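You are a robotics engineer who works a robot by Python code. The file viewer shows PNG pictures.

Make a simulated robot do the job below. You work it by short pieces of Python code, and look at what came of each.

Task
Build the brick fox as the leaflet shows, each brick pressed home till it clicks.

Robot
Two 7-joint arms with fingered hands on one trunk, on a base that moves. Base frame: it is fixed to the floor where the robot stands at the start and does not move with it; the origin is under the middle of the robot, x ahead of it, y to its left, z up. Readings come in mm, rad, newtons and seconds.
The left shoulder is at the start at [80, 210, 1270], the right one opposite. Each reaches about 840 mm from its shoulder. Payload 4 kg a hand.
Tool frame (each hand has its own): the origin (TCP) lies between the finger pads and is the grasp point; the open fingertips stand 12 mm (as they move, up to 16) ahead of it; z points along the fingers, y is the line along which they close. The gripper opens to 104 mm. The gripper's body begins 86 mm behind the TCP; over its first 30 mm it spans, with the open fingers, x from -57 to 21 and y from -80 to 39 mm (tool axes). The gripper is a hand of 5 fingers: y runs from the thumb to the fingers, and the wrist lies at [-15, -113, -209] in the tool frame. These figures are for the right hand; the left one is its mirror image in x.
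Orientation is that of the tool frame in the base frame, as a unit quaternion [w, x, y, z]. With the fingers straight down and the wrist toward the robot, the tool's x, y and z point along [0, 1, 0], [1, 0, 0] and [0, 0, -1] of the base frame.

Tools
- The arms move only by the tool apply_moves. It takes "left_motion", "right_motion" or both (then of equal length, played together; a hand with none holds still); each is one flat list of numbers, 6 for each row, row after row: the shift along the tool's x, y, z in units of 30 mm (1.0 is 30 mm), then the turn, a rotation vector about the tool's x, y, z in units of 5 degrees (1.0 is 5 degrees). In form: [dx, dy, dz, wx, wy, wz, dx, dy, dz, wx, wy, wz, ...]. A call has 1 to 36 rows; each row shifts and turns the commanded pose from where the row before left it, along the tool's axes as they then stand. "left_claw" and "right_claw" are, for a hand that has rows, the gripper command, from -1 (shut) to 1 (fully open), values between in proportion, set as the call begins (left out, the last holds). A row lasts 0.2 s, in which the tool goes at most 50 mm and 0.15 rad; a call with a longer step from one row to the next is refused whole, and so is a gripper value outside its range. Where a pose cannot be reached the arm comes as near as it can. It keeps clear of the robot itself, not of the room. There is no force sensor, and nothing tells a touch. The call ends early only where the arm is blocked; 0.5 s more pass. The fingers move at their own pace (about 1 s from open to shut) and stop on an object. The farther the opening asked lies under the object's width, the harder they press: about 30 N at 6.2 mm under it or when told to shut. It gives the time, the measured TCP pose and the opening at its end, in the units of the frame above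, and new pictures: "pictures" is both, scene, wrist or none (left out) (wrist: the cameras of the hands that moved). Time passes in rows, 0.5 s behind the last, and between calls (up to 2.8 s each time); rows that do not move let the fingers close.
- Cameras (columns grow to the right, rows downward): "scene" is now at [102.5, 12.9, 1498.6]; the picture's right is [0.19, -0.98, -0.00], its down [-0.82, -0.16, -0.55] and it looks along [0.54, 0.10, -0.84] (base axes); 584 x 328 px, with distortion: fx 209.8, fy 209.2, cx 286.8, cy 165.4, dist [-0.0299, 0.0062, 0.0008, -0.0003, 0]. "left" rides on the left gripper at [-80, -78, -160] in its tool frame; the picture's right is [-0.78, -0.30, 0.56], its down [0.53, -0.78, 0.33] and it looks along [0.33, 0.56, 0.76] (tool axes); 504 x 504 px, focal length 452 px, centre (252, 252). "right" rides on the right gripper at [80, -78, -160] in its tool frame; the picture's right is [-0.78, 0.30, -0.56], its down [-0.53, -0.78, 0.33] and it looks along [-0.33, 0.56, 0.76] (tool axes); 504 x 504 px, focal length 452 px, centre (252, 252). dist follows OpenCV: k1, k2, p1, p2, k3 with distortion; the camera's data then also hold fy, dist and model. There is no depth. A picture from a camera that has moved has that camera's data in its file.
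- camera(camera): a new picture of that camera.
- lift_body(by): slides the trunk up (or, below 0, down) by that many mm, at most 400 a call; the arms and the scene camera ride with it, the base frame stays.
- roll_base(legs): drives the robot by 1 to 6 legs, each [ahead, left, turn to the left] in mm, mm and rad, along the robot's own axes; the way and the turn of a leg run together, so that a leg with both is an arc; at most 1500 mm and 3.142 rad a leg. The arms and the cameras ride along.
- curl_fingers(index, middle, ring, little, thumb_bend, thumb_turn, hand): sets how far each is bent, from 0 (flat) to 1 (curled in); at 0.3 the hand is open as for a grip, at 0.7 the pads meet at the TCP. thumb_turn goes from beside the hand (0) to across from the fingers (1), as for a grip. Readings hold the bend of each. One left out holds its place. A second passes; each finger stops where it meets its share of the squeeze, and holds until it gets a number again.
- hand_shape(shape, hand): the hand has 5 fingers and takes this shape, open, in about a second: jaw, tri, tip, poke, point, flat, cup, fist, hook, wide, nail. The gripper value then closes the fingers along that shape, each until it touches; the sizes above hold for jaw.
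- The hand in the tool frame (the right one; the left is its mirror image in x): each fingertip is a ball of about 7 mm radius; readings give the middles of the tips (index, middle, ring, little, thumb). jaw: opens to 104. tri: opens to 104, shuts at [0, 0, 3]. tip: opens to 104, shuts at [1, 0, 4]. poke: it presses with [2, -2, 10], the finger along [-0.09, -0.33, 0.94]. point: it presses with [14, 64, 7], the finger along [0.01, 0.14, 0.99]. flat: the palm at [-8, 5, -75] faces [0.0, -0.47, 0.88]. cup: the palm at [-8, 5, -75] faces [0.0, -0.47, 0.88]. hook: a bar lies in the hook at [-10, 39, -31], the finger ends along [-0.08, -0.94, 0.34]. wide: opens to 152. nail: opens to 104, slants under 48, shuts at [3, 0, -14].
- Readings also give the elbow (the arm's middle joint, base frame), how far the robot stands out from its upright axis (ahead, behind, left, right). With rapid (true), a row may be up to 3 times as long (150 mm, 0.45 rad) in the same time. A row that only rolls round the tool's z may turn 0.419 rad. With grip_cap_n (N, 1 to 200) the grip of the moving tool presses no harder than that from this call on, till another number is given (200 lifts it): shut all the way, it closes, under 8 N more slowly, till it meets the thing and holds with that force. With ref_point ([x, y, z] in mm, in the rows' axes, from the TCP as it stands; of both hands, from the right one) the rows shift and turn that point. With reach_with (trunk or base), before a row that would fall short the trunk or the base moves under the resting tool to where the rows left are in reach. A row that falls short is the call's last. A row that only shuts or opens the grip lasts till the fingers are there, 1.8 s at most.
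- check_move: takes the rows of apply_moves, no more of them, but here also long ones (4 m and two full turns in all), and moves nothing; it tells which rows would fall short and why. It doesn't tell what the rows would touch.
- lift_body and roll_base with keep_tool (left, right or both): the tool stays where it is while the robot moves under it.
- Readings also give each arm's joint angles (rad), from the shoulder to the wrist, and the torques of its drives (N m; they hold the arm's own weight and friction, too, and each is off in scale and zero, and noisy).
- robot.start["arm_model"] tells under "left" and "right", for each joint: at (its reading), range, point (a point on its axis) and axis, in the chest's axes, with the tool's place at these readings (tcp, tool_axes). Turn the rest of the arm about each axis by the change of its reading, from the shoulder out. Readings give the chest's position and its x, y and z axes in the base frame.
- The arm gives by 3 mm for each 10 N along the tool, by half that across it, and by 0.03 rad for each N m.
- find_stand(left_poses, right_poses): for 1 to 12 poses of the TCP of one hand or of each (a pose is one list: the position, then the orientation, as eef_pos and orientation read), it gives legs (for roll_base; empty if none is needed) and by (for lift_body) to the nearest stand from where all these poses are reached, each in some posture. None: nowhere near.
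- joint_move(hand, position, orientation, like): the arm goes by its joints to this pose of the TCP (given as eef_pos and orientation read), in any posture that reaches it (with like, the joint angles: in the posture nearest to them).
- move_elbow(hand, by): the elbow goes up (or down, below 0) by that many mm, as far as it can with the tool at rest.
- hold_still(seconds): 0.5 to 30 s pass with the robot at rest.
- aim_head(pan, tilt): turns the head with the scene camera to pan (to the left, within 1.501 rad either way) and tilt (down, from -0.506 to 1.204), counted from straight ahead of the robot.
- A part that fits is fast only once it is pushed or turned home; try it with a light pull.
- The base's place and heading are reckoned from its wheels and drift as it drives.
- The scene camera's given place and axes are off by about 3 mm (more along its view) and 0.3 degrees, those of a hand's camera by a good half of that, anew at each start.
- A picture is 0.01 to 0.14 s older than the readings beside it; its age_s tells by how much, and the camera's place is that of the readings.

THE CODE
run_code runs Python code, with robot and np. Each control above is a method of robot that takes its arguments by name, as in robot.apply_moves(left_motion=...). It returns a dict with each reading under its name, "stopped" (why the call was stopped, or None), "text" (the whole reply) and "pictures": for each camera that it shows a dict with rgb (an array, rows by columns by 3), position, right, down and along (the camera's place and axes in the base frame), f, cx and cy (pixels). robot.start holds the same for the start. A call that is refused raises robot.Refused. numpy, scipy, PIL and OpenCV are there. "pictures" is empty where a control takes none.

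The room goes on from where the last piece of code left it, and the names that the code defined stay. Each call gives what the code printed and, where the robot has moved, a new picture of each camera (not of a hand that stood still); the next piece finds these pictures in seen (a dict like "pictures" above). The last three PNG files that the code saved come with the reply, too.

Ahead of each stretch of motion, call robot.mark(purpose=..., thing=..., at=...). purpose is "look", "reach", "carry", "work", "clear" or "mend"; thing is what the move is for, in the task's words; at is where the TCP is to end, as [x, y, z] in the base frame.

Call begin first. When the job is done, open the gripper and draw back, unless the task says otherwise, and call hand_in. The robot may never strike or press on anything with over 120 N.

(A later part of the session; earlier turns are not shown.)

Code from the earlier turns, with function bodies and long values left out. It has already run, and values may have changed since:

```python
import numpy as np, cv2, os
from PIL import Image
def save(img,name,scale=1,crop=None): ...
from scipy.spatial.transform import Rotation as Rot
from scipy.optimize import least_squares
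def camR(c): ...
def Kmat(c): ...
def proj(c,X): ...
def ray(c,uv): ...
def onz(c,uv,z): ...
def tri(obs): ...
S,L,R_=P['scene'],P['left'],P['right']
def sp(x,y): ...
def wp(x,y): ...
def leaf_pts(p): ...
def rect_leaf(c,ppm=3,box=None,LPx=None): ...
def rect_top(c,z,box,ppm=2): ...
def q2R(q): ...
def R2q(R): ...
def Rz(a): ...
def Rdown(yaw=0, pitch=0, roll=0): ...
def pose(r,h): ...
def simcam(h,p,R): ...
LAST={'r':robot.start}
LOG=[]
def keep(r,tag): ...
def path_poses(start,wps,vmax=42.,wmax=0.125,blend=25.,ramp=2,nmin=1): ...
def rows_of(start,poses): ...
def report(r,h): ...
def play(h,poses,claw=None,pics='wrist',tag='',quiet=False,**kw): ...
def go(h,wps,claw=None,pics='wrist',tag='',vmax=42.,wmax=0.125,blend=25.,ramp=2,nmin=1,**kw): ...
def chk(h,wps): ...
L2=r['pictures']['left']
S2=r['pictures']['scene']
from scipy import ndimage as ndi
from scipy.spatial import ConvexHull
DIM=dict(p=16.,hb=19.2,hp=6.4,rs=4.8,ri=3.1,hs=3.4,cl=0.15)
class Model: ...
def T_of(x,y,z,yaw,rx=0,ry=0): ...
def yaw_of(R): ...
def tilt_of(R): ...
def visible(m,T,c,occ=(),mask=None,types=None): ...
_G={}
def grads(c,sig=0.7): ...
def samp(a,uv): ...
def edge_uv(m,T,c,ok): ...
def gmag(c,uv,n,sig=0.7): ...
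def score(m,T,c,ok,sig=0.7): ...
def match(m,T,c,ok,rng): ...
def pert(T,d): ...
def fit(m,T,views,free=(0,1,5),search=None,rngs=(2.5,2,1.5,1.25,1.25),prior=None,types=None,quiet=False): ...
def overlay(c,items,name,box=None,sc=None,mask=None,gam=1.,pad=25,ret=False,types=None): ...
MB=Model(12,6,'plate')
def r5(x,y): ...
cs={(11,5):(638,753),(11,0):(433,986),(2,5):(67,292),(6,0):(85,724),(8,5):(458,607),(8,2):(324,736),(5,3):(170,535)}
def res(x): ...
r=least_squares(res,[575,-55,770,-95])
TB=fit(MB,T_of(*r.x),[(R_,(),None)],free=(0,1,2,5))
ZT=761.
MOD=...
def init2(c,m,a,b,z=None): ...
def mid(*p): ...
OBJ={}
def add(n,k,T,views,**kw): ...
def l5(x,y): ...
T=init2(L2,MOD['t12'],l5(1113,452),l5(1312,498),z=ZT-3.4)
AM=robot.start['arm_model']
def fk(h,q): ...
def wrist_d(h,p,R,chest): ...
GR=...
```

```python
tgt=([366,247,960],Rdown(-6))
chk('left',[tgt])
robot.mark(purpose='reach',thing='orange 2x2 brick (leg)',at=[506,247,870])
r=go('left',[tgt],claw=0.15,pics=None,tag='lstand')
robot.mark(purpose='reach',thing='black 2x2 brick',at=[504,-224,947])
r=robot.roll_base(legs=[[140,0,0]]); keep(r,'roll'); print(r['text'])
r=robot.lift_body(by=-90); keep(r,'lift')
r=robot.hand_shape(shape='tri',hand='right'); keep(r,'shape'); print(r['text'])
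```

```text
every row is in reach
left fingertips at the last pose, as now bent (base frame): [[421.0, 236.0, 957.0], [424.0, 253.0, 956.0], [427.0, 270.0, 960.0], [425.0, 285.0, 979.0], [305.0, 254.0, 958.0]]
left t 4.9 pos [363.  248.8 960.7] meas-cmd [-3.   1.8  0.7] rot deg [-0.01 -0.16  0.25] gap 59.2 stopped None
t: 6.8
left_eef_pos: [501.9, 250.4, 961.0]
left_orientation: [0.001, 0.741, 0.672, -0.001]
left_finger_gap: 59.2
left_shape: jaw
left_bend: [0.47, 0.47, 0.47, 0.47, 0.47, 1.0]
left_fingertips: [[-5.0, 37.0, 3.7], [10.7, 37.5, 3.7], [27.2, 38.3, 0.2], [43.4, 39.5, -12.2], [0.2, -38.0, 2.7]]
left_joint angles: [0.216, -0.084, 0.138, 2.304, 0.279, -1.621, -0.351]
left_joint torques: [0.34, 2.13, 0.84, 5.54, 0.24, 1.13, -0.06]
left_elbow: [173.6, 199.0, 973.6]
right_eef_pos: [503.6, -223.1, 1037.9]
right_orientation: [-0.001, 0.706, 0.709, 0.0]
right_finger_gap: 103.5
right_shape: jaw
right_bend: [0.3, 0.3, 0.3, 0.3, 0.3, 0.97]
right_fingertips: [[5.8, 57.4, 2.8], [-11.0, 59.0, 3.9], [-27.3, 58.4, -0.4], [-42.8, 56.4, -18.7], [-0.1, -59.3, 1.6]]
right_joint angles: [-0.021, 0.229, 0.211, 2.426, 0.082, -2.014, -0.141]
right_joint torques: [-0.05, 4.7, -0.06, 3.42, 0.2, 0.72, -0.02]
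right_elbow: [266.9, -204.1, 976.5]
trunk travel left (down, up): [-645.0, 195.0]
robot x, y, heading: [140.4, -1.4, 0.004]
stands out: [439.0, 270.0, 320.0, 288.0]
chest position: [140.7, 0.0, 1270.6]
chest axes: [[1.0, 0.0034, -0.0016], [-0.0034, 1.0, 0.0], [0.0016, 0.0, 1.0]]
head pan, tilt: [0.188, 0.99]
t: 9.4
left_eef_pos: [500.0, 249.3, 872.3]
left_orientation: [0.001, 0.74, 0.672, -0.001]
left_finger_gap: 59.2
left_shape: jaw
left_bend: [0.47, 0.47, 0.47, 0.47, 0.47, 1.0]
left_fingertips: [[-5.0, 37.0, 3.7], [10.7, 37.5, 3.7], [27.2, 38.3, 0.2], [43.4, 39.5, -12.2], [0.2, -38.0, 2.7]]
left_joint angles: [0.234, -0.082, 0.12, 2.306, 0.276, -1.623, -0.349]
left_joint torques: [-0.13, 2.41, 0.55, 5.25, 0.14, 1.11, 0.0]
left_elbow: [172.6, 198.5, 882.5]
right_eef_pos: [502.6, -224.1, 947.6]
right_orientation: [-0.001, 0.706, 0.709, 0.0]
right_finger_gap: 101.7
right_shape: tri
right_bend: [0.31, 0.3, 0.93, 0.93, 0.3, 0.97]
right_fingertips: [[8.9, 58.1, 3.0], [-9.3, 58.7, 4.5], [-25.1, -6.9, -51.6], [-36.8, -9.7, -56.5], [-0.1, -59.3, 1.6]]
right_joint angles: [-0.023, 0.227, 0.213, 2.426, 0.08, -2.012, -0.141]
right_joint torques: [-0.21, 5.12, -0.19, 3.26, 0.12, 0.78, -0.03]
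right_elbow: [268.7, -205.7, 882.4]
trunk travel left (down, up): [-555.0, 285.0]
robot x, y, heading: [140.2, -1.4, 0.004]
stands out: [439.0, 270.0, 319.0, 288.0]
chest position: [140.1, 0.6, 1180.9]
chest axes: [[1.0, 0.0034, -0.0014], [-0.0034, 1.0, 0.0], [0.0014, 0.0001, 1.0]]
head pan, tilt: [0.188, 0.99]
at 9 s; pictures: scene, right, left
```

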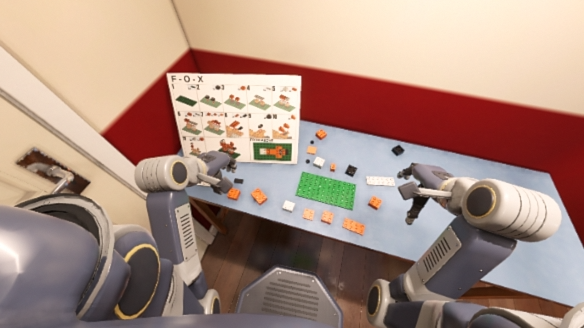

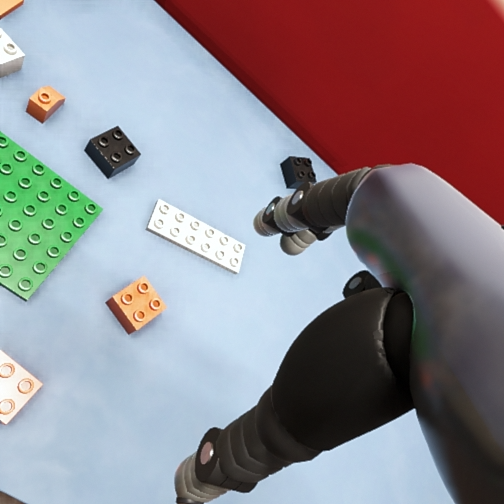

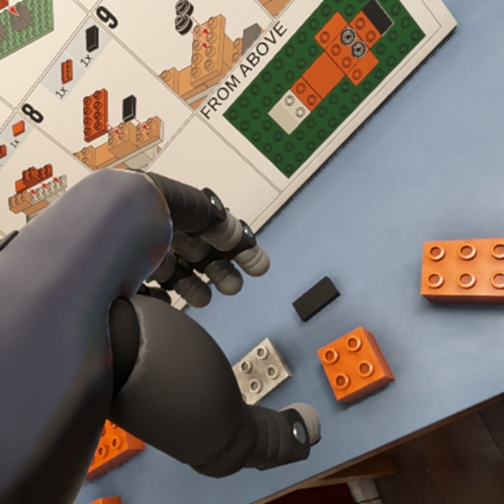

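```python
r=LAST['r']
for k,c in seen.items(): LOG.append(dict(tag='stand',cam=k,c=c,r={a:b for a,b in r.items() if a!='pictures'}))
CMD={h:pose(r,h) for h in('left','right')}
CMD['right']=(np.array([503.1,-223.6,947.7]),CMD['right'][1]); CMD['left']=(np.array([501.,249.9,871.6]),CMD['left'][1])
R3,L3,S3=seen['right'],seen['left'],seen['scene']
print({k:v for k,v in R3.items() if k!='rgb'})
ZT=760.
TB3=fit(MB,TB,[(R3,(),None)],free=(0,1,2,5),search=(4,1))
fit(MB,TB3,[(R3,(),None)],free=range(6))
for k in('blk1','or_a','wp1'):
    m,T=OBJ[k]; print(k,end=' '); OBJ[k][1]=fit(m,T,[(R3,(),None)],free=(0,1,2,5),search=(4,2))
for k in('or_d','t12'):
    m,T=OBJ[k]; print(k,end=' '); OBJ[k][1]=fit(m,T,[(L3,(),None)],free=(0,1,2,5),search=(5,2))
overlay(R3,[(MB,TB3)]+[OBJ[k] for k in('blk1','or_a','wp1')],'a.png',sc=5,pad=8)
overlay(L3,[OBJ[k] for k in('or_d','t12')],'b.png',box=(220,220,504,420),sc=5)
Image.fromarray(rect_top(S3,770,(400,900,-350,300),2.2)).save('t.png')
```

```text
{'position': array([ 425.1, -142.9, 1107.3]), 'right': array([ 0.2984, -0.7768,  0.5545]), 'down': array([-0.7755, -0.536 , -0.3336]), 'along': array([ 0.5564, -0.3305, -0.7624]), 'f': 451.7, 'cx': 252.0, 'cy': 252.0, 'age_s': 0.022}
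fit [585.07 -51.75 760.14] yaw -95.17 tilt [-0.  0.] n 1202 med 0.19
fit [584.46 -51.77 761.54] yaw -95.17 tilt [0.23 0.73] n 1200 med 0.18
blk1 fit [ 680.01 -131.64  752.92] yaw -20.32 tilt [-0.  0.] n 366 med 0.18
or_a fit [ 565.43 -212.52  757.77] yaw -25.50 tilt [-0.  0.] n 328 med 0.19
wp1 fit [ 653.7  -235.08  761.3 ] yaw -82.60 tilt [-0.  0.] n 853 med 0.13
or_d fit [502.87 247.29 756.82] yaw -95.72 tilt [-0.  0.] n 364 med 0.22
t12 fit [561.18 251.61 749.97] yaw -87.40 tilt [-0.  0.] n 114 med 0.15
at 9 s; pictures: a.png, b.png, t.png
```

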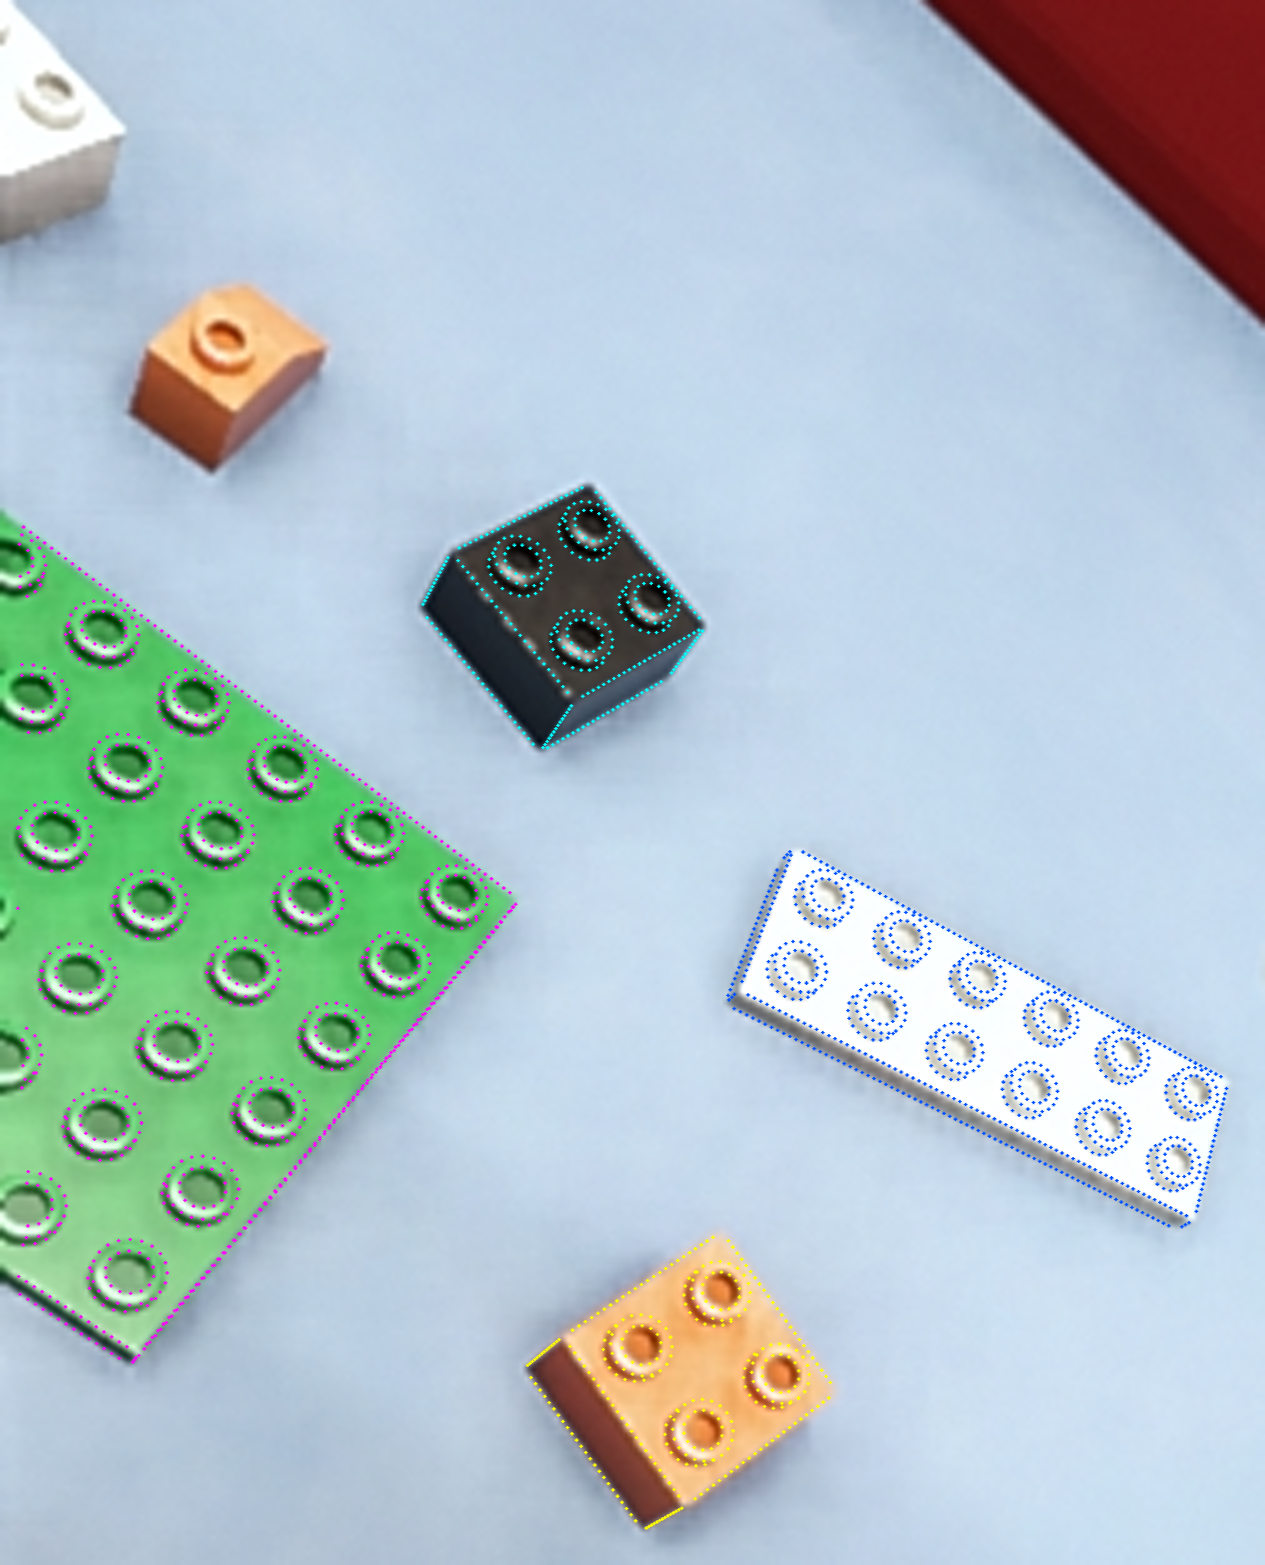

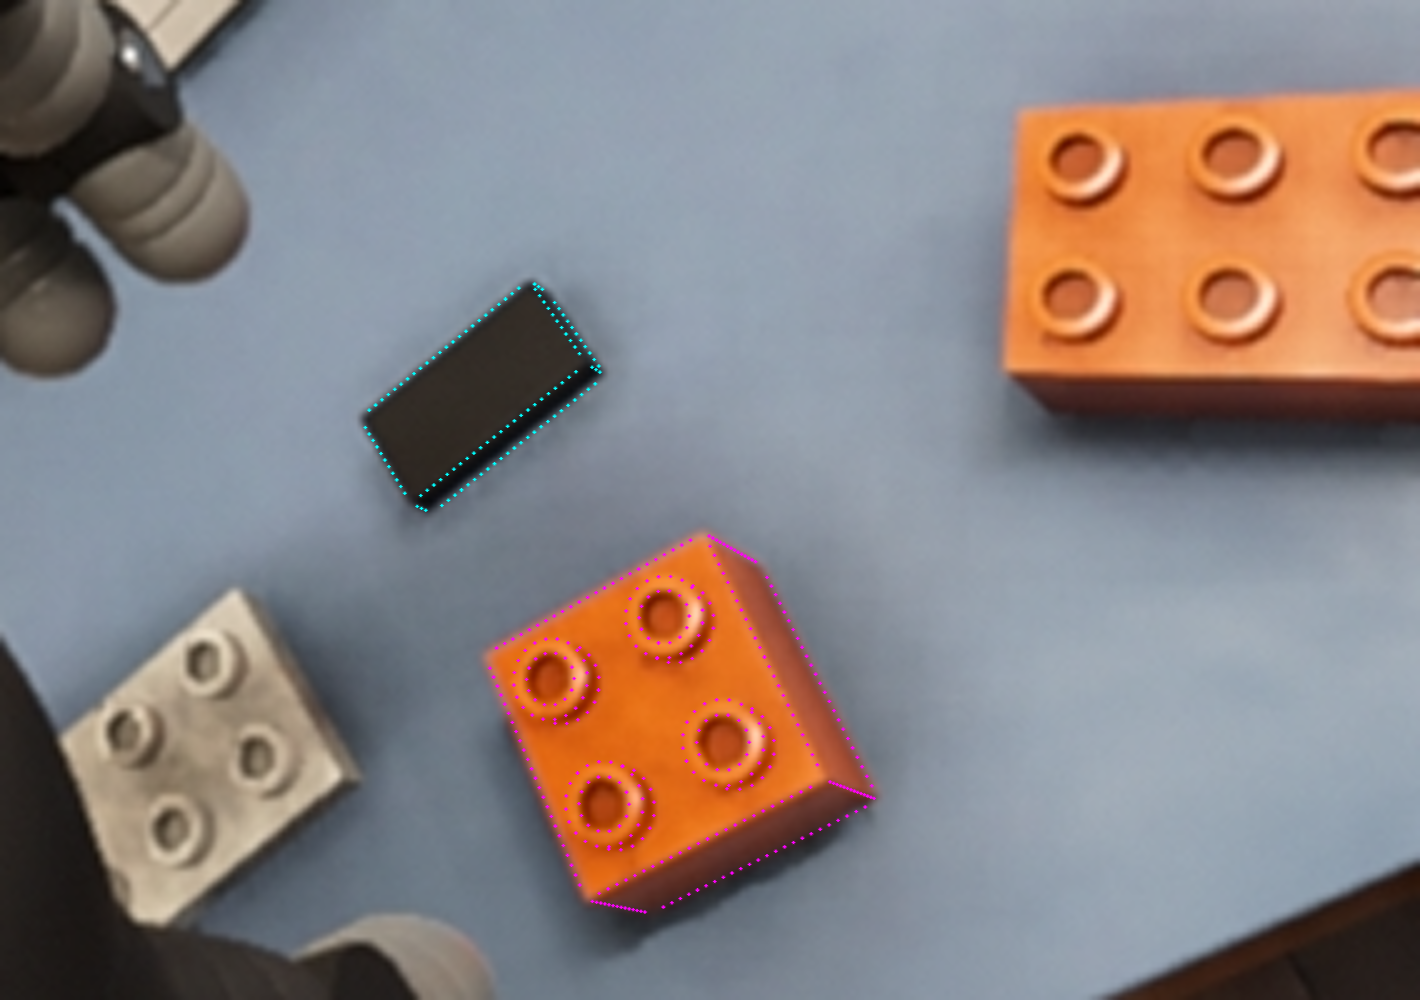

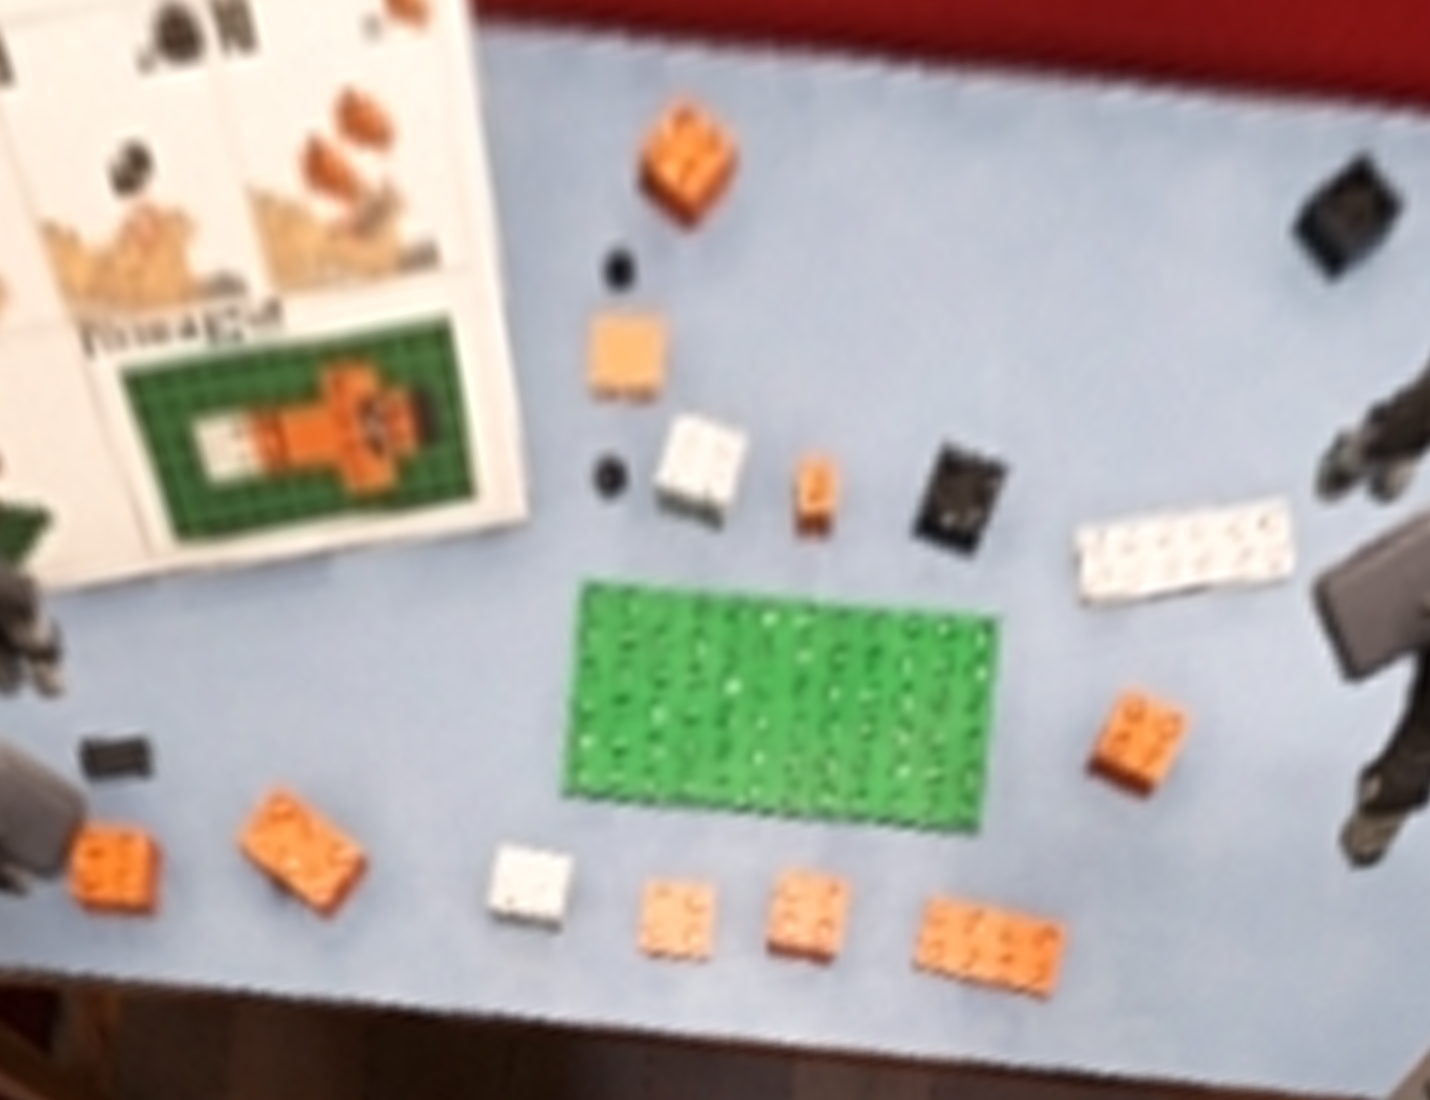

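```python
def claw_for(gap): return float(np.clip(2*gap/103.5-1,-1,1))
TB=TB3
OBJ['blk1'][1]=fit(MOD['b22'],T_of(674,-131.5,760,-20.3),[(R3,(),None)],search=(2,1))
t=OBJ['blk1'][1][0]
tgt=([t[0],t[1],815],Rdown(-20.3))
chk('right',[tgt])
robot.mark(purpose='reach',thing='black 2x2 brick',at=[t[0],t[1],776])
r=go('right',[([t[0]-15,t[1]-8,850],Rdown(-19)),tgt],claw=claw_for(50),pics='both',tag='blk1_hover')
print(r['right_fingertips'],r['right_joint angles'],r['right_elbow'])
c=r['pictures']['right']
save(c['rgb'],'a.png',2.5)
```

```text
fit [ 674.67 -131.7   760.  ] yaw -20.00 tilt [-0.  0.] n 366 med 0.30
every row is in reach
right fingertips at the last pose, as now bent (base frame): [[731.0, -143.0, 812.0], [725.0, -161.0, 811.0], [658.0, -153.0, 867.0], [652.0, -163.0, 872.0], [618.0, -111.0, 813.0]]
right t 12.2 pos [ 673.8 -131.9  815.6] meas-cmd [-0.9 -0.2  0.6] rot deg [-0.09 -0.07  0.19] gap 48.7 stopped None
[[8.4, 31.7, 4.1], [-8.7, 33.2, 4.2], [-25.3, -6.9, -54.7], [-37.8, -8.1, -61.9], [-0.2, -33.5, 3.2]] [-0.3, 0.356, 0.016, 1.604, -0.379, -1.421, 0.59] [302.1, -182.7, 892.1]
at 12 s; pictures: scene, right, a.png
```

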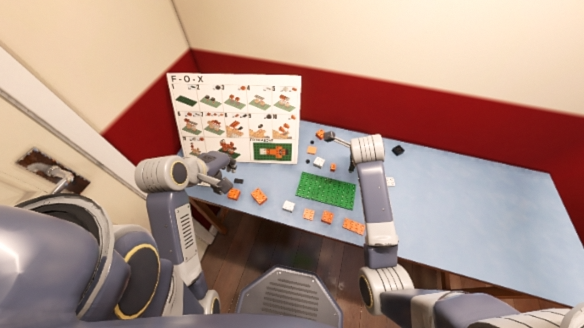

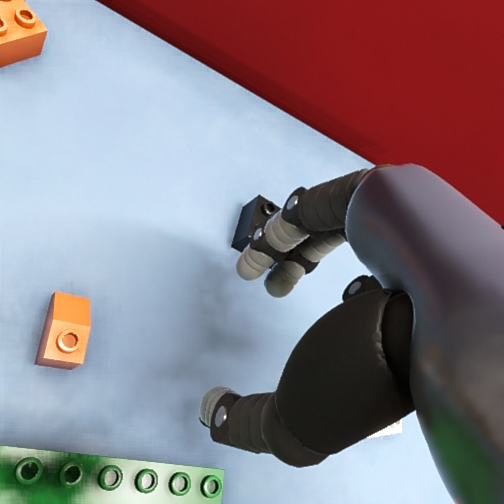

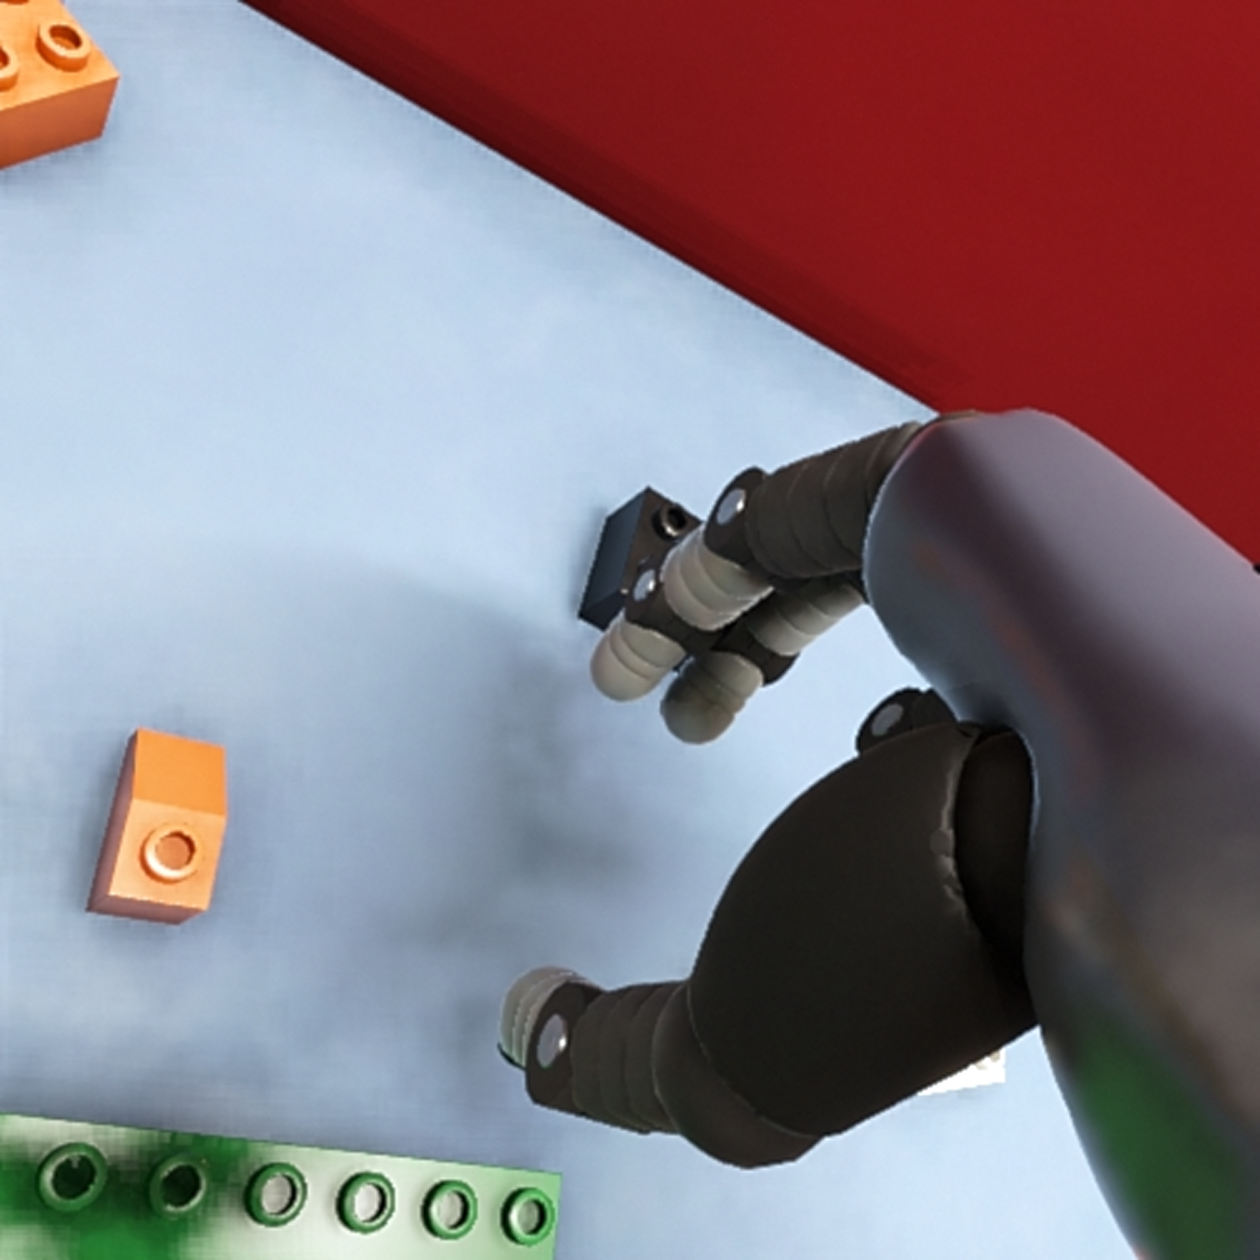

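```python
R4=c;S4=r['pictures']['scene']
for k in('blk1','blk2','wp1','wb','or_a'): print(k,OBJ[k][1][0],proj(c,OBJ[k][1][0]+[0,0,10]),proj(S4,OBJ[k][1][0]+[0,0,10]))
print(onz(c,[wp(580,617),wp(608,513)],760),onz(c,[wp(649,488)],779))
print({k:v for k,v in c.items() if k!='rgb'})
print(r['text'])
a=np.hstack([S3['rgb'][110:230,280:430],S4['rgb'][110:230,280:430]]); save(a,'s.png',5)
save(c['rgb'],'a.png',5,(150,170,330,460))
c2=robot.camera(camera='right'); print(c2.keys()); save(c2['pictures']['right']['rgb'],'b.png',2)
```

```text
blk1 [ 674.66581972 -131.70300792  760.        ] [194.43852014 353.16649443] [349.55839344 169.61944755]
blk2 [ 800.30642276 -308.14439713  761.        ] [399.09914169 224.44555808] [396.59654765 149.77486305]
wp1 [ 653.70064099 -235.08242205  761.30254841] [348.2758864  409.76032297] [379.19452829 179.14894667]
wb [685.80202477 -16.74613307 761.        ] [-72.92092085 285.61406879] [318.15003709 161.92635515]
or_a [ 565.4349325  -212.51659569  757.76727771] [323.92526014 595.36338794] [373.06199244 201.42407538]
[[ 744.17388041 -157.38609986  760.        ]
 [ 775.78486711 -164.79153893  760.        ]] [ 773.69075676 -164.44929934  779.        ]
{'position': array([628.6, -28.8, 974.3]), 'right': array([ 0.0111, -0.828 ,  0.5605]), 'down': array([-0.9122, -0.238 , -0.3335]), 'along': array([ 0.4096, -0.5076, -0.758 ]), 'f': 451.7, 'cx': 252.0, 'cy': 252.0, 'age_s': 0.015}
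t: 12.2
left_eef_pos: [500.3, 249.3, 871.3]
left_orientation: [0.001, 0.74, 0.672, -0.001]
left_finger_gap: 59.2
left_shape: jaw
left_bend: [0.47, 0.47, 0.47, 0.47, 0.47, 1.0]
left_fingertips: [[-5.0, 37.0, 3.7], [10.7, 37.5, 3.7], [27.2, 38.3, 0.2], [43.4, 39.5, -12.2], [0.2, -38.0, 2.7]]
left_joint angles: [0.234, -0.086, 0.12, 2.306, 0.278, -1.62, -0.351]
left_joint torques: [-0.1, 2.58, 0.55, 5.32, 0.15, 1.1, 0.0]
left_elbow: [172.8, 197.5, 881.4]
right_eef_pos: [673.8, -131.9, 815.6]
right_orientation: [0.001, 0.82, 0.573, 0.0]
right_finger_gap: 48.7
right_shape: tri
right_bend: [0.51, 0.51, 0.95, 0.96, 0.53, 1.0]
right_fingertips: [[8.4, 31.7, 4.1], [-8.7, 33.2, 4.2], [-25.3, -6.9, -54.7], [-37.8, -8.1, -61.9], [-0.2, -33.5, 3.2]]
right_joint angles: [-0.3, 0.356, 0.016, 1.604, -0.379, -1.421, 0.59]
right_joint torques: [-0.26, 8.83, -0.25, 5.79, -0.46, 0.72, 0.02]
right_elbow: [302.1, -182.7, 892.1]
right joints allow a turn about the tool's z of: [2.443, -3.491]
trunk travel left (down, up): [-555.0, 285.0]
robot x, y, heading: [140.2, -1.4, 0.004]
stands out: [597.0, 270.0, 319.0, 290.0]
chest position: [140.5, 0.9, 1180.9]
chest axes: [[1.0, 0.0034, -0.0018], [-0.0034, 1.0, -0.0003], [0.0018, 0.0003, 1.0]]
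head pan, tilt: [0.188, 0.99]
dict_keys(['stopped', 'text', 'taken', 'pictures'])
at 12 s; pictures: s.png, a.png, b.png
```

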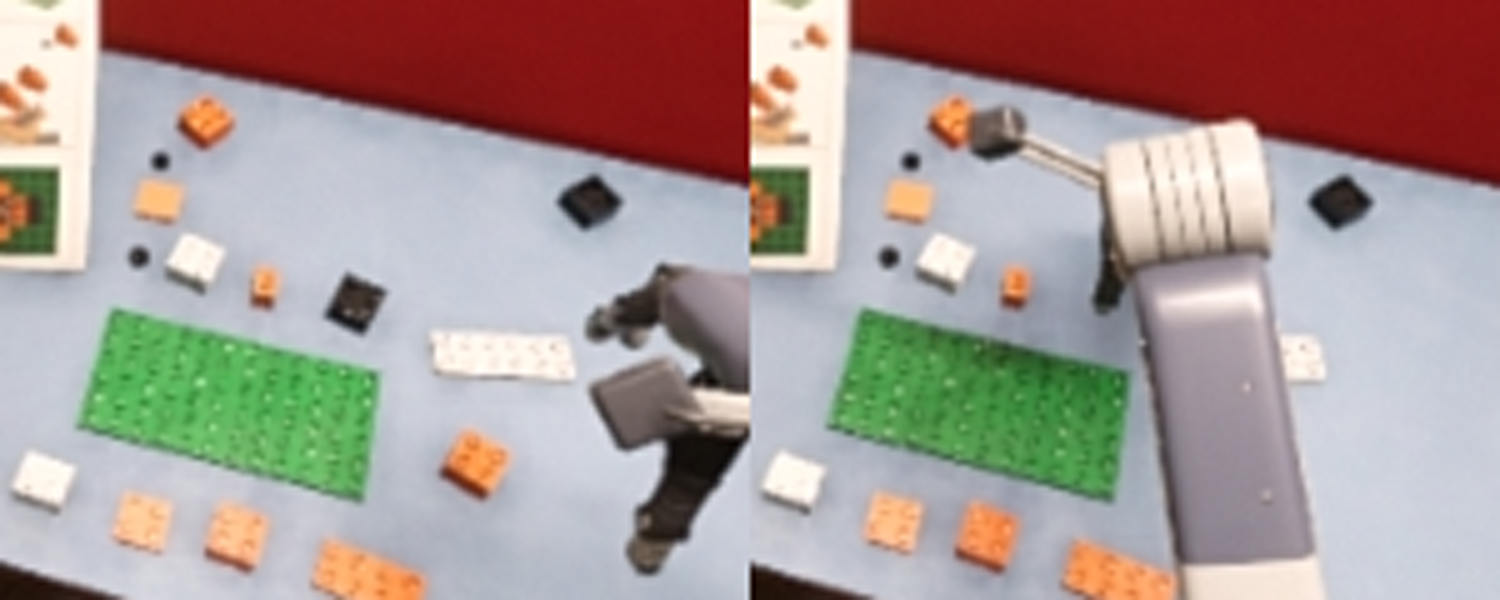

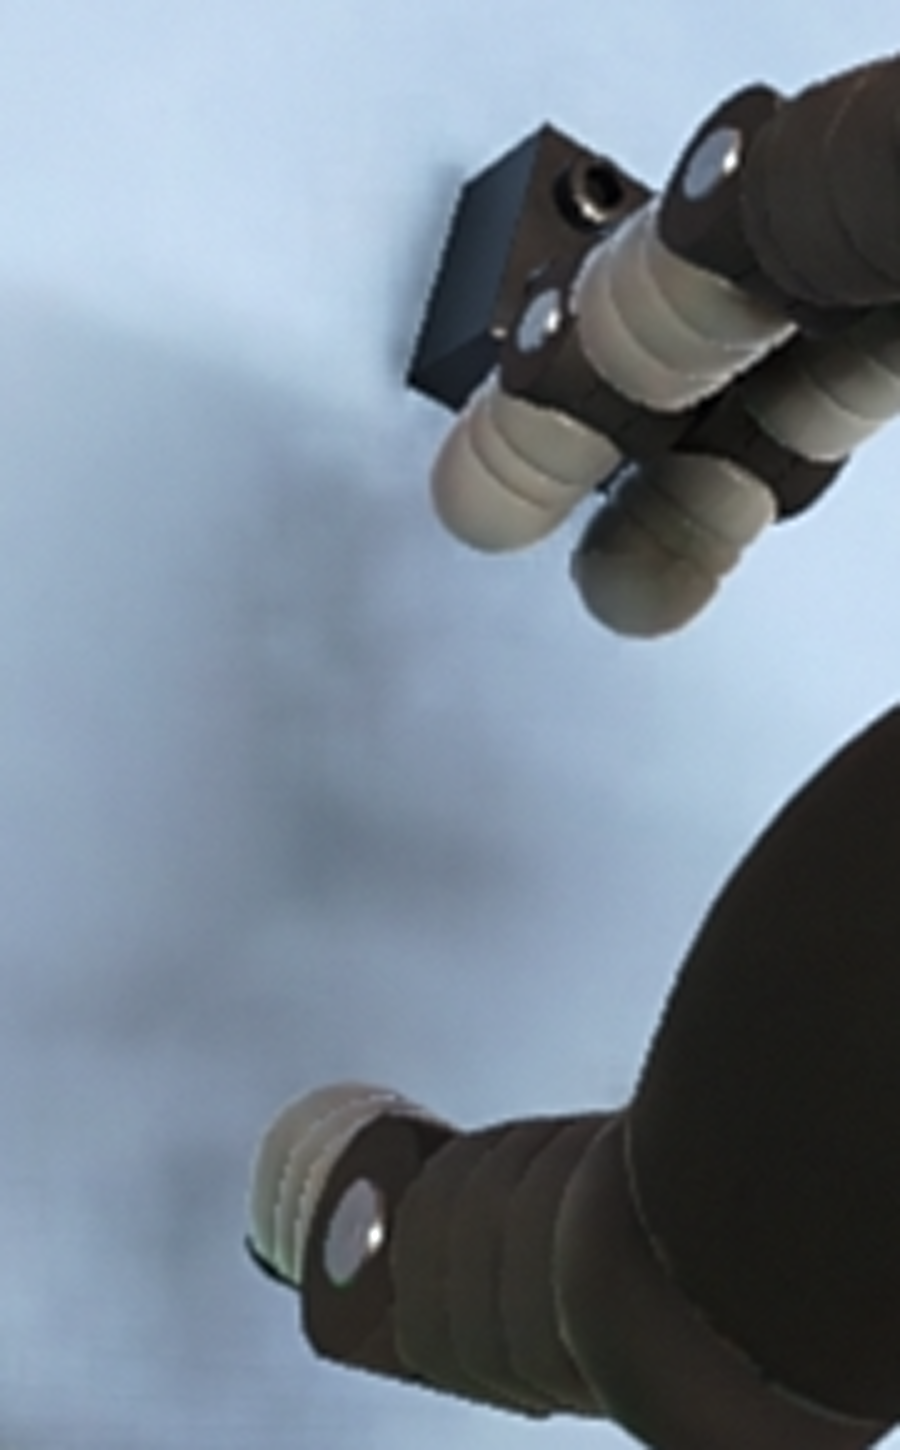

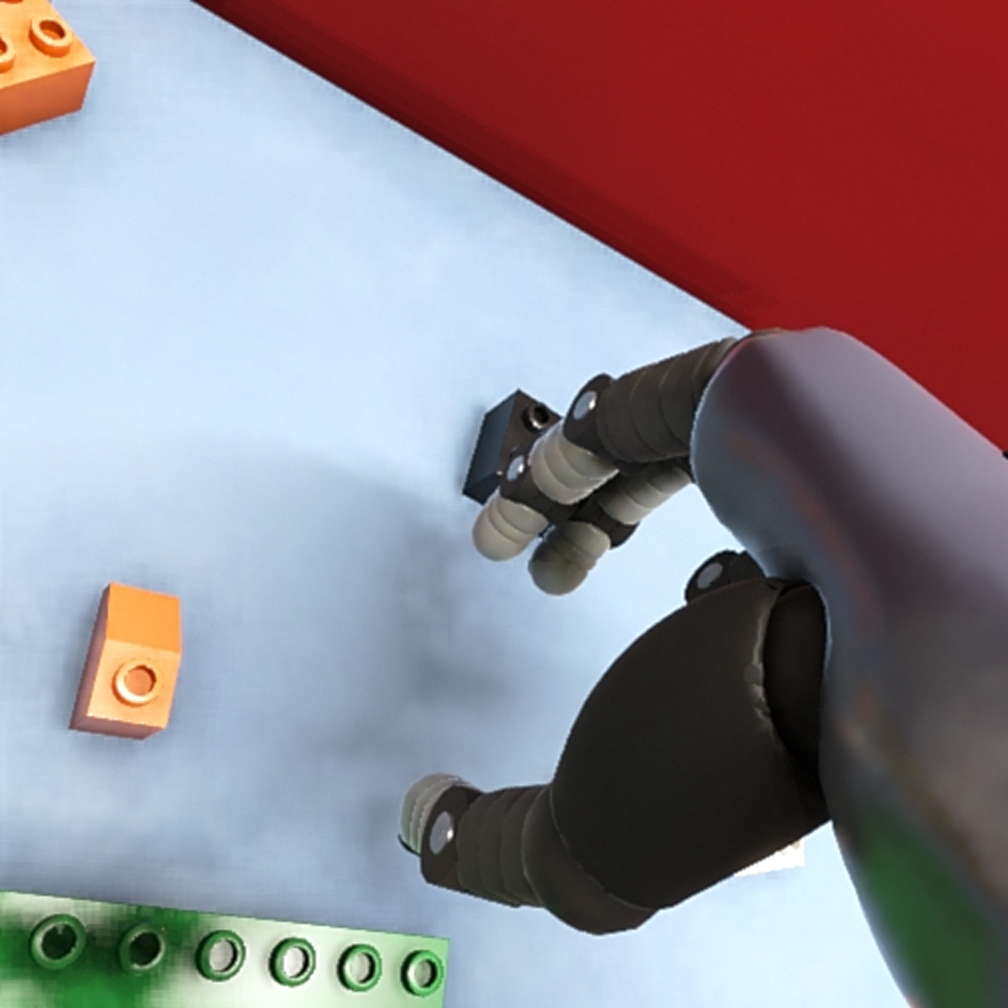

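```python
GAM=[2.2]
def grads(c,sig=0.7):
    k=(id(c['rgb']),sig,GAM[0])
    if k not in _G:
        if len(_G)>30:_G.clear()
        im=(c['rgb'].astype(np.float32)/255)**GAM[0]
        loc=ndi.gaussian_filter(im.max(-1),5.)+0.01
        sc=(255*0.75/GAM[0]*loc**(0.75/GAM[0]-1))[...,None]
        gx=np.stack([ndi.gaussian_filter(im[...,i],sig,order=(0,1)) for i in range(3)],-1)*sc
        gy=np.stack([ndi.gaussian_filter(im[...,i],sig,order=(1,0)) for i in range(3)],-1)*sc
        _G[k]=(gx.astype(np.float32),gy.astype(np.float32),c['rgb'])
    return _G[k][:2]
for g in(0.75,1.5,2.2):
    GAM[0]=g; print('gamma',g)
    for k,cc in(('blk1',R3),('or_a',R3),('wp1',R3),('or_d',L3),('t12',L3)):
        print(k,end=' '); fit(*OBJ[k],[(cc,(),None)],free=(0,1,2,5),types=[0,1,5])
GAM[0]=1.5
T=init2(R4,MOD['s12'],wp(171,853),wp(185,740)); A=onz(R4,[wp(171,853)],760+22.6)
Ts=fit(MOD['s12'],T_of(A[0]+8,A[1],760,0),[(R4,(),None)],free=(0,1,2,5),search=(3,8))
OBJ['s1']=[MOD['s12'],Ts]
overlay(R4,[OBJ['s1']],'a.png',sc=10,pad=10)
TB4=fit(MB,TB,[(R4,(),None)],free=(0,1,2,5),search=(2,1))
overlay(R4,[(MB,TB4)],'b.png',box=(0,430,250,504),sc=6)
```

```text
gamma 0.75
blk1 fit [ 680.06 -131.62  752.66] yaw -20.28 tilt [-0.  0.] n 186 med 0.11
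or_a fit [ 565.37 -212.53  757.68] yaw -25.48 tilt [-0.  0.] n 148 med 0.21
wp1 fit [ 653.56 -234.96  761.4 ] yaw -82.58 tilt [-0.  0.] n 312 med 0.24
or_d fit [502.83 247.27 756.83] yaw -95.75 tilt [-0.  0.] n 186 med 0.21
t12 fit [561.19 251.61 749.97] yaw -87.40 tilt [-0.  0.] n 114 med 0.15
gamma 1.5
blk1 fit [ 679.02 -131.65  754.1 ] yaw -20.33 tilt [-0.  0.] n 186 med 0.09
or_a fit [ 565.12 -212.4   758.28] yaw -25.51 tilt [-0.  0.] n 148 med 0.15
wp1 fit [ 653.54 -234.96  761.39] yaw -82.56 tilt [-0.  0.] n 312 med 0.25
or_d fit [502.64 247.02 757.59] yaw -95.76 tilt [-0.  0.] n 186 med 0.18
t12 fit [560.66 251.29 751.22] yaw -87.39 tilt [-0.  0.] n 114 med 0.17
gamma 2.2
blk1 fit [ 678.12 -131.67  755.35] yaw -20.35 tilt [-0.  0.] n 186 med 0.08
or_a fit [ 564.95 -212.32  758.68] yaw -25.51 tilt [-0.  0.] n 148 med 0.15
wp1 fit [ 653.52 -234.96  761.38] yaw -82.56 tilt [-0.  0.] n 312 med 0.25
or_d fit [502.6  246.94 757.65] yaw -95.74 tilt [-0.  0.] n 186 med 0.12
t12 fit [559.86 250.86 752.85] yaw -87.47 tilt [-0.  0.] n 114 med 0.13
fit [678.47 -69.59 758.99] yaw -3.58 tilt [-0.  0.] n 195 med 0.22
fit [582.97 -54.05 759.62] yaw -95.13 tilt [-0.  0.] n 361 med 0.35
at 12 s; pictures: a.png, b.png
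```

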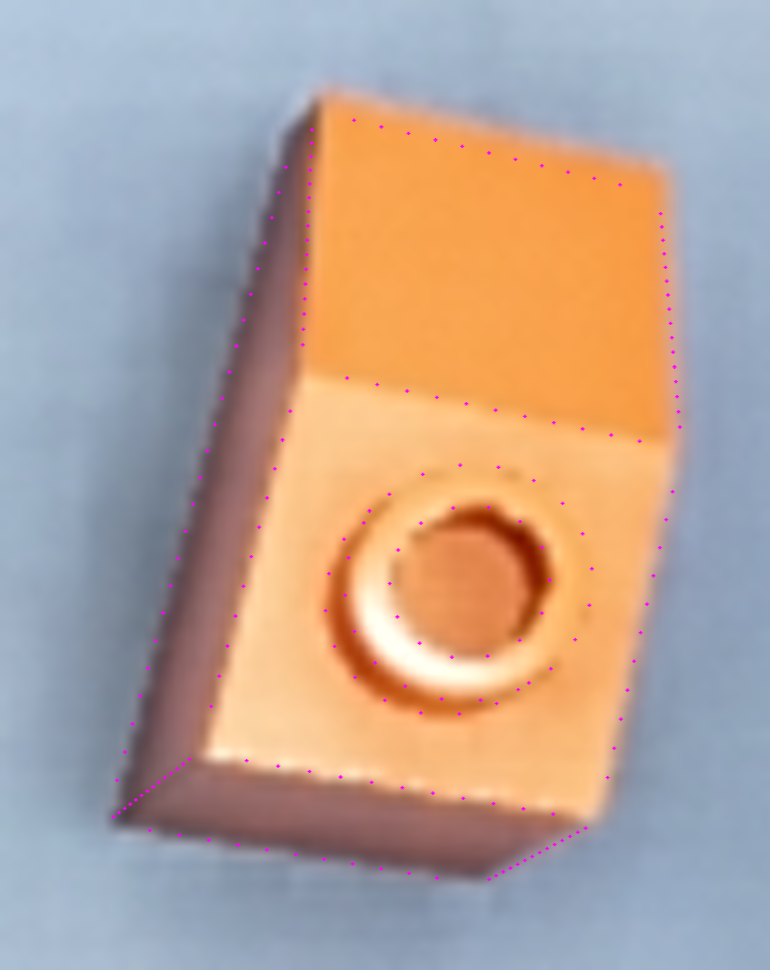

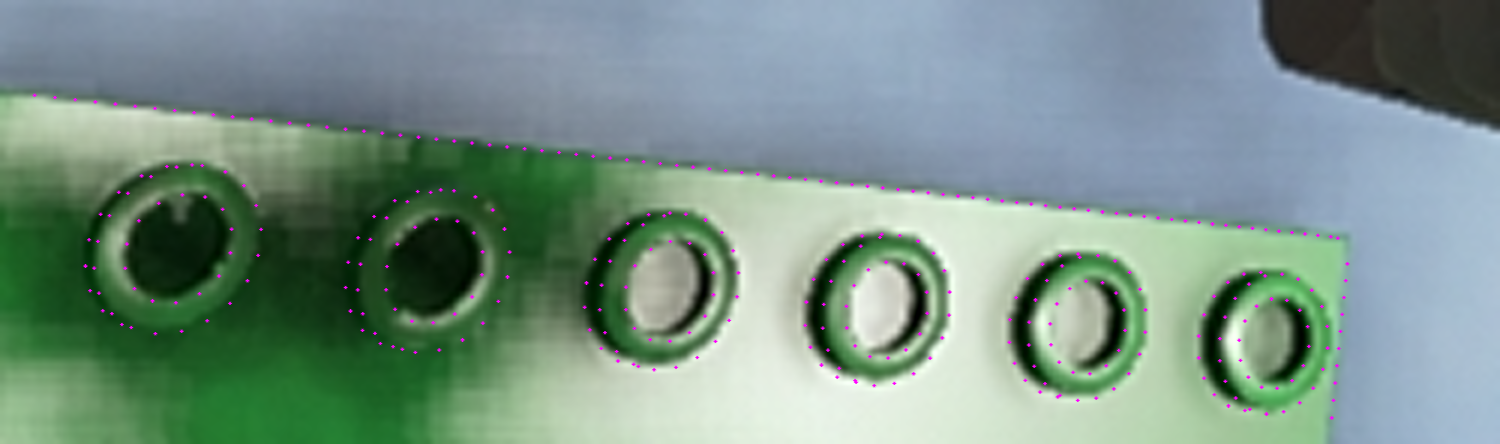

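```python
GAM[0]=2.2; DIM.update(rs=4.7,ri=3.0,lip=6.4,cl=0.2)
for m in list(MOD.values())+[MB]: m.build()
p,R=pose(r,'right')
print(proj(R4,p+np.array(r['right_fingertips'])@R.T))
T=fit(MOD['b22'],T_of(756.3,-176.7,760,-13.2),[(R4,(),None)],rngs=(1.5,1.5),types=[0,1,5])
OBJ['blk1'][1]=T; t=T[0]
tgt=([t[0],t[1],806],Rdown(yaw_of(T[1])))
chk('right',[tgt])
robot.mark(purpose='reach',thing='black 2x2 brick',at=[t[0],t[1],776])
r=go('right',[([t[0]-10,t[1]+5,815],tgt[1]),tgt],pics='both',tag='blk1_hover2')
c=r['pictures']['right']
T=fit(MOD['b22'],T,[(c,(),None)],search=(4,4))
overlay(c,[(MOD['b22'],T)],'a.png',pad=50)
```

```text
[[246.61322585 270.39278601]
 [275.31340915 286.67630234]
 [383.9480842  360.23795988]
 [425.23694437 377.17520174]
 [214.21786656 415.64423483]]
fit [ 755.28 -175.52  760.  ] yaw -14.57 tilt [-0.  0.] n 186 med 0.23
every row is in reach
right fingertips at the last pose, as now bent (base frame): [[787.0, -175.0, 802.0], [783.0, -192.0, 802.0], [741.0, -198.0, 861.0], [737.0, -209.0, 868.0], [722.0, -167.0, 803.0]]
right t 13.6 pos [ 752.9 -175.1  807.1] meas-cmd [-2.4  0.4  1.1] rot deg [-0.18 -0.14 -0.14] gap 48.7 stopped None
fit [ 754.81 -174.63  760.  ] yaw -14.26 tilt [-0.  0.] n 364 med 0.22
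at 14 s; pictures: scene, right, a.png
```

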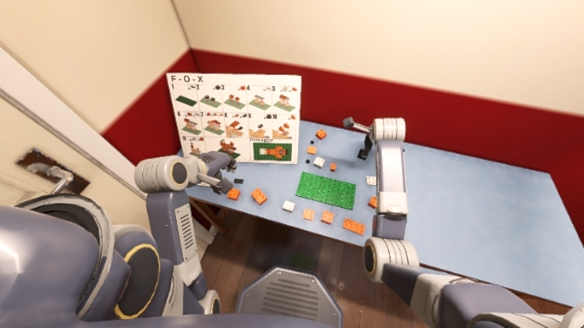

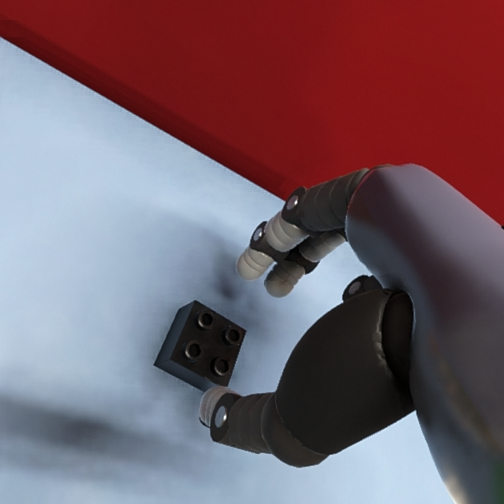

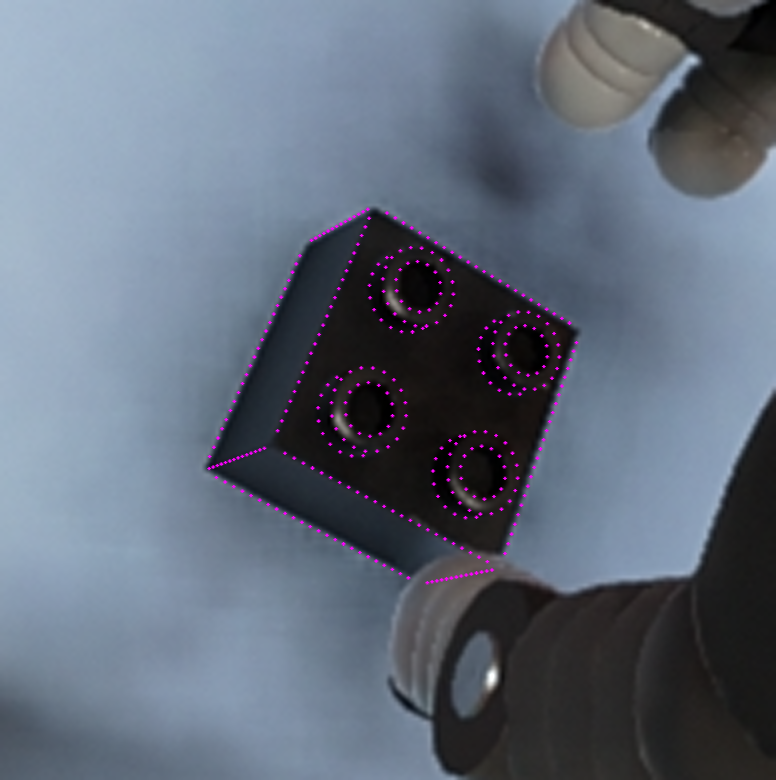

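```python
OBJ['blk1'][1]=T
def grip(h,claw,pics='wrist',tag='',**kw): return play(h,[CMD[h]],claw,pics,tag,**kw)
def tips(r,h): print('tips',r[h+'_fingertips'],'bend',r[h+'_bend'])
tgt=(np.array([T[0][0]+1.2,T[0][1],775.8]),Rdown(yaw_of(T[1])))
r=go('right',[tgt],pics='wrist',tag='blk1_down',vmax=14,ramp=1)
c0=r['pictures']['right']
fit(MOD['b22'],T,[(c0,(),None)],search=(2,2))
r=grip('right',-1,tag='blk1_grip'); tips(r,'right')
c=r['pictures']['right']
T2=fit(MOD['b22'],T,[(c,(),None)],search=(3,3))
a=overlay(c0,[(MOD['b22'],T)],'a.png',box=(170,240,330,450),sc=5,ret=True,gam=0.6)
b=overlay(c,[(MOD['b22'],T2)],'a.png',box=(170,240,330,450),sc=5,ret=True,gam=0.6)
Image.fromarray(np.hstack([a,b])).save('a.png')
```

```text
right t 14.6 pos [ 755.1 -173.2  777.1] meas-cmd [-0.9  1.4  1.3] rot deg [-0.09 -0.07  0.14] gap 48.7 stopped None
fit [ 755.22 -175.87  760.  ] yaw -14.35 tilt [-0.  0.] n 366 med 0.21
right t 16.5 pos [ 754.8 -173.4  776.9] meas-cmd [-1.2  1.2  1.1] rot deg [-0.09 -0.07  0.14] gap 22.4 stopped None
tips [[8.0, 19.7, 4.3], [-10.6, 19.4, 3.3], [-24.7, -7.9, -60.6], [-35.5, -8.7, -66.9], [0.8, -20.8, 2.3]] bend [0.61, 0.61, 0.99, 1.0, 0.59, 1.0]
fit [ 756.61 -176.83  760.  ] yaw -14.34 tilt [-0.  0.] n 366 med 0.21
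at 17 s; pictures: scene, right, a.png
```

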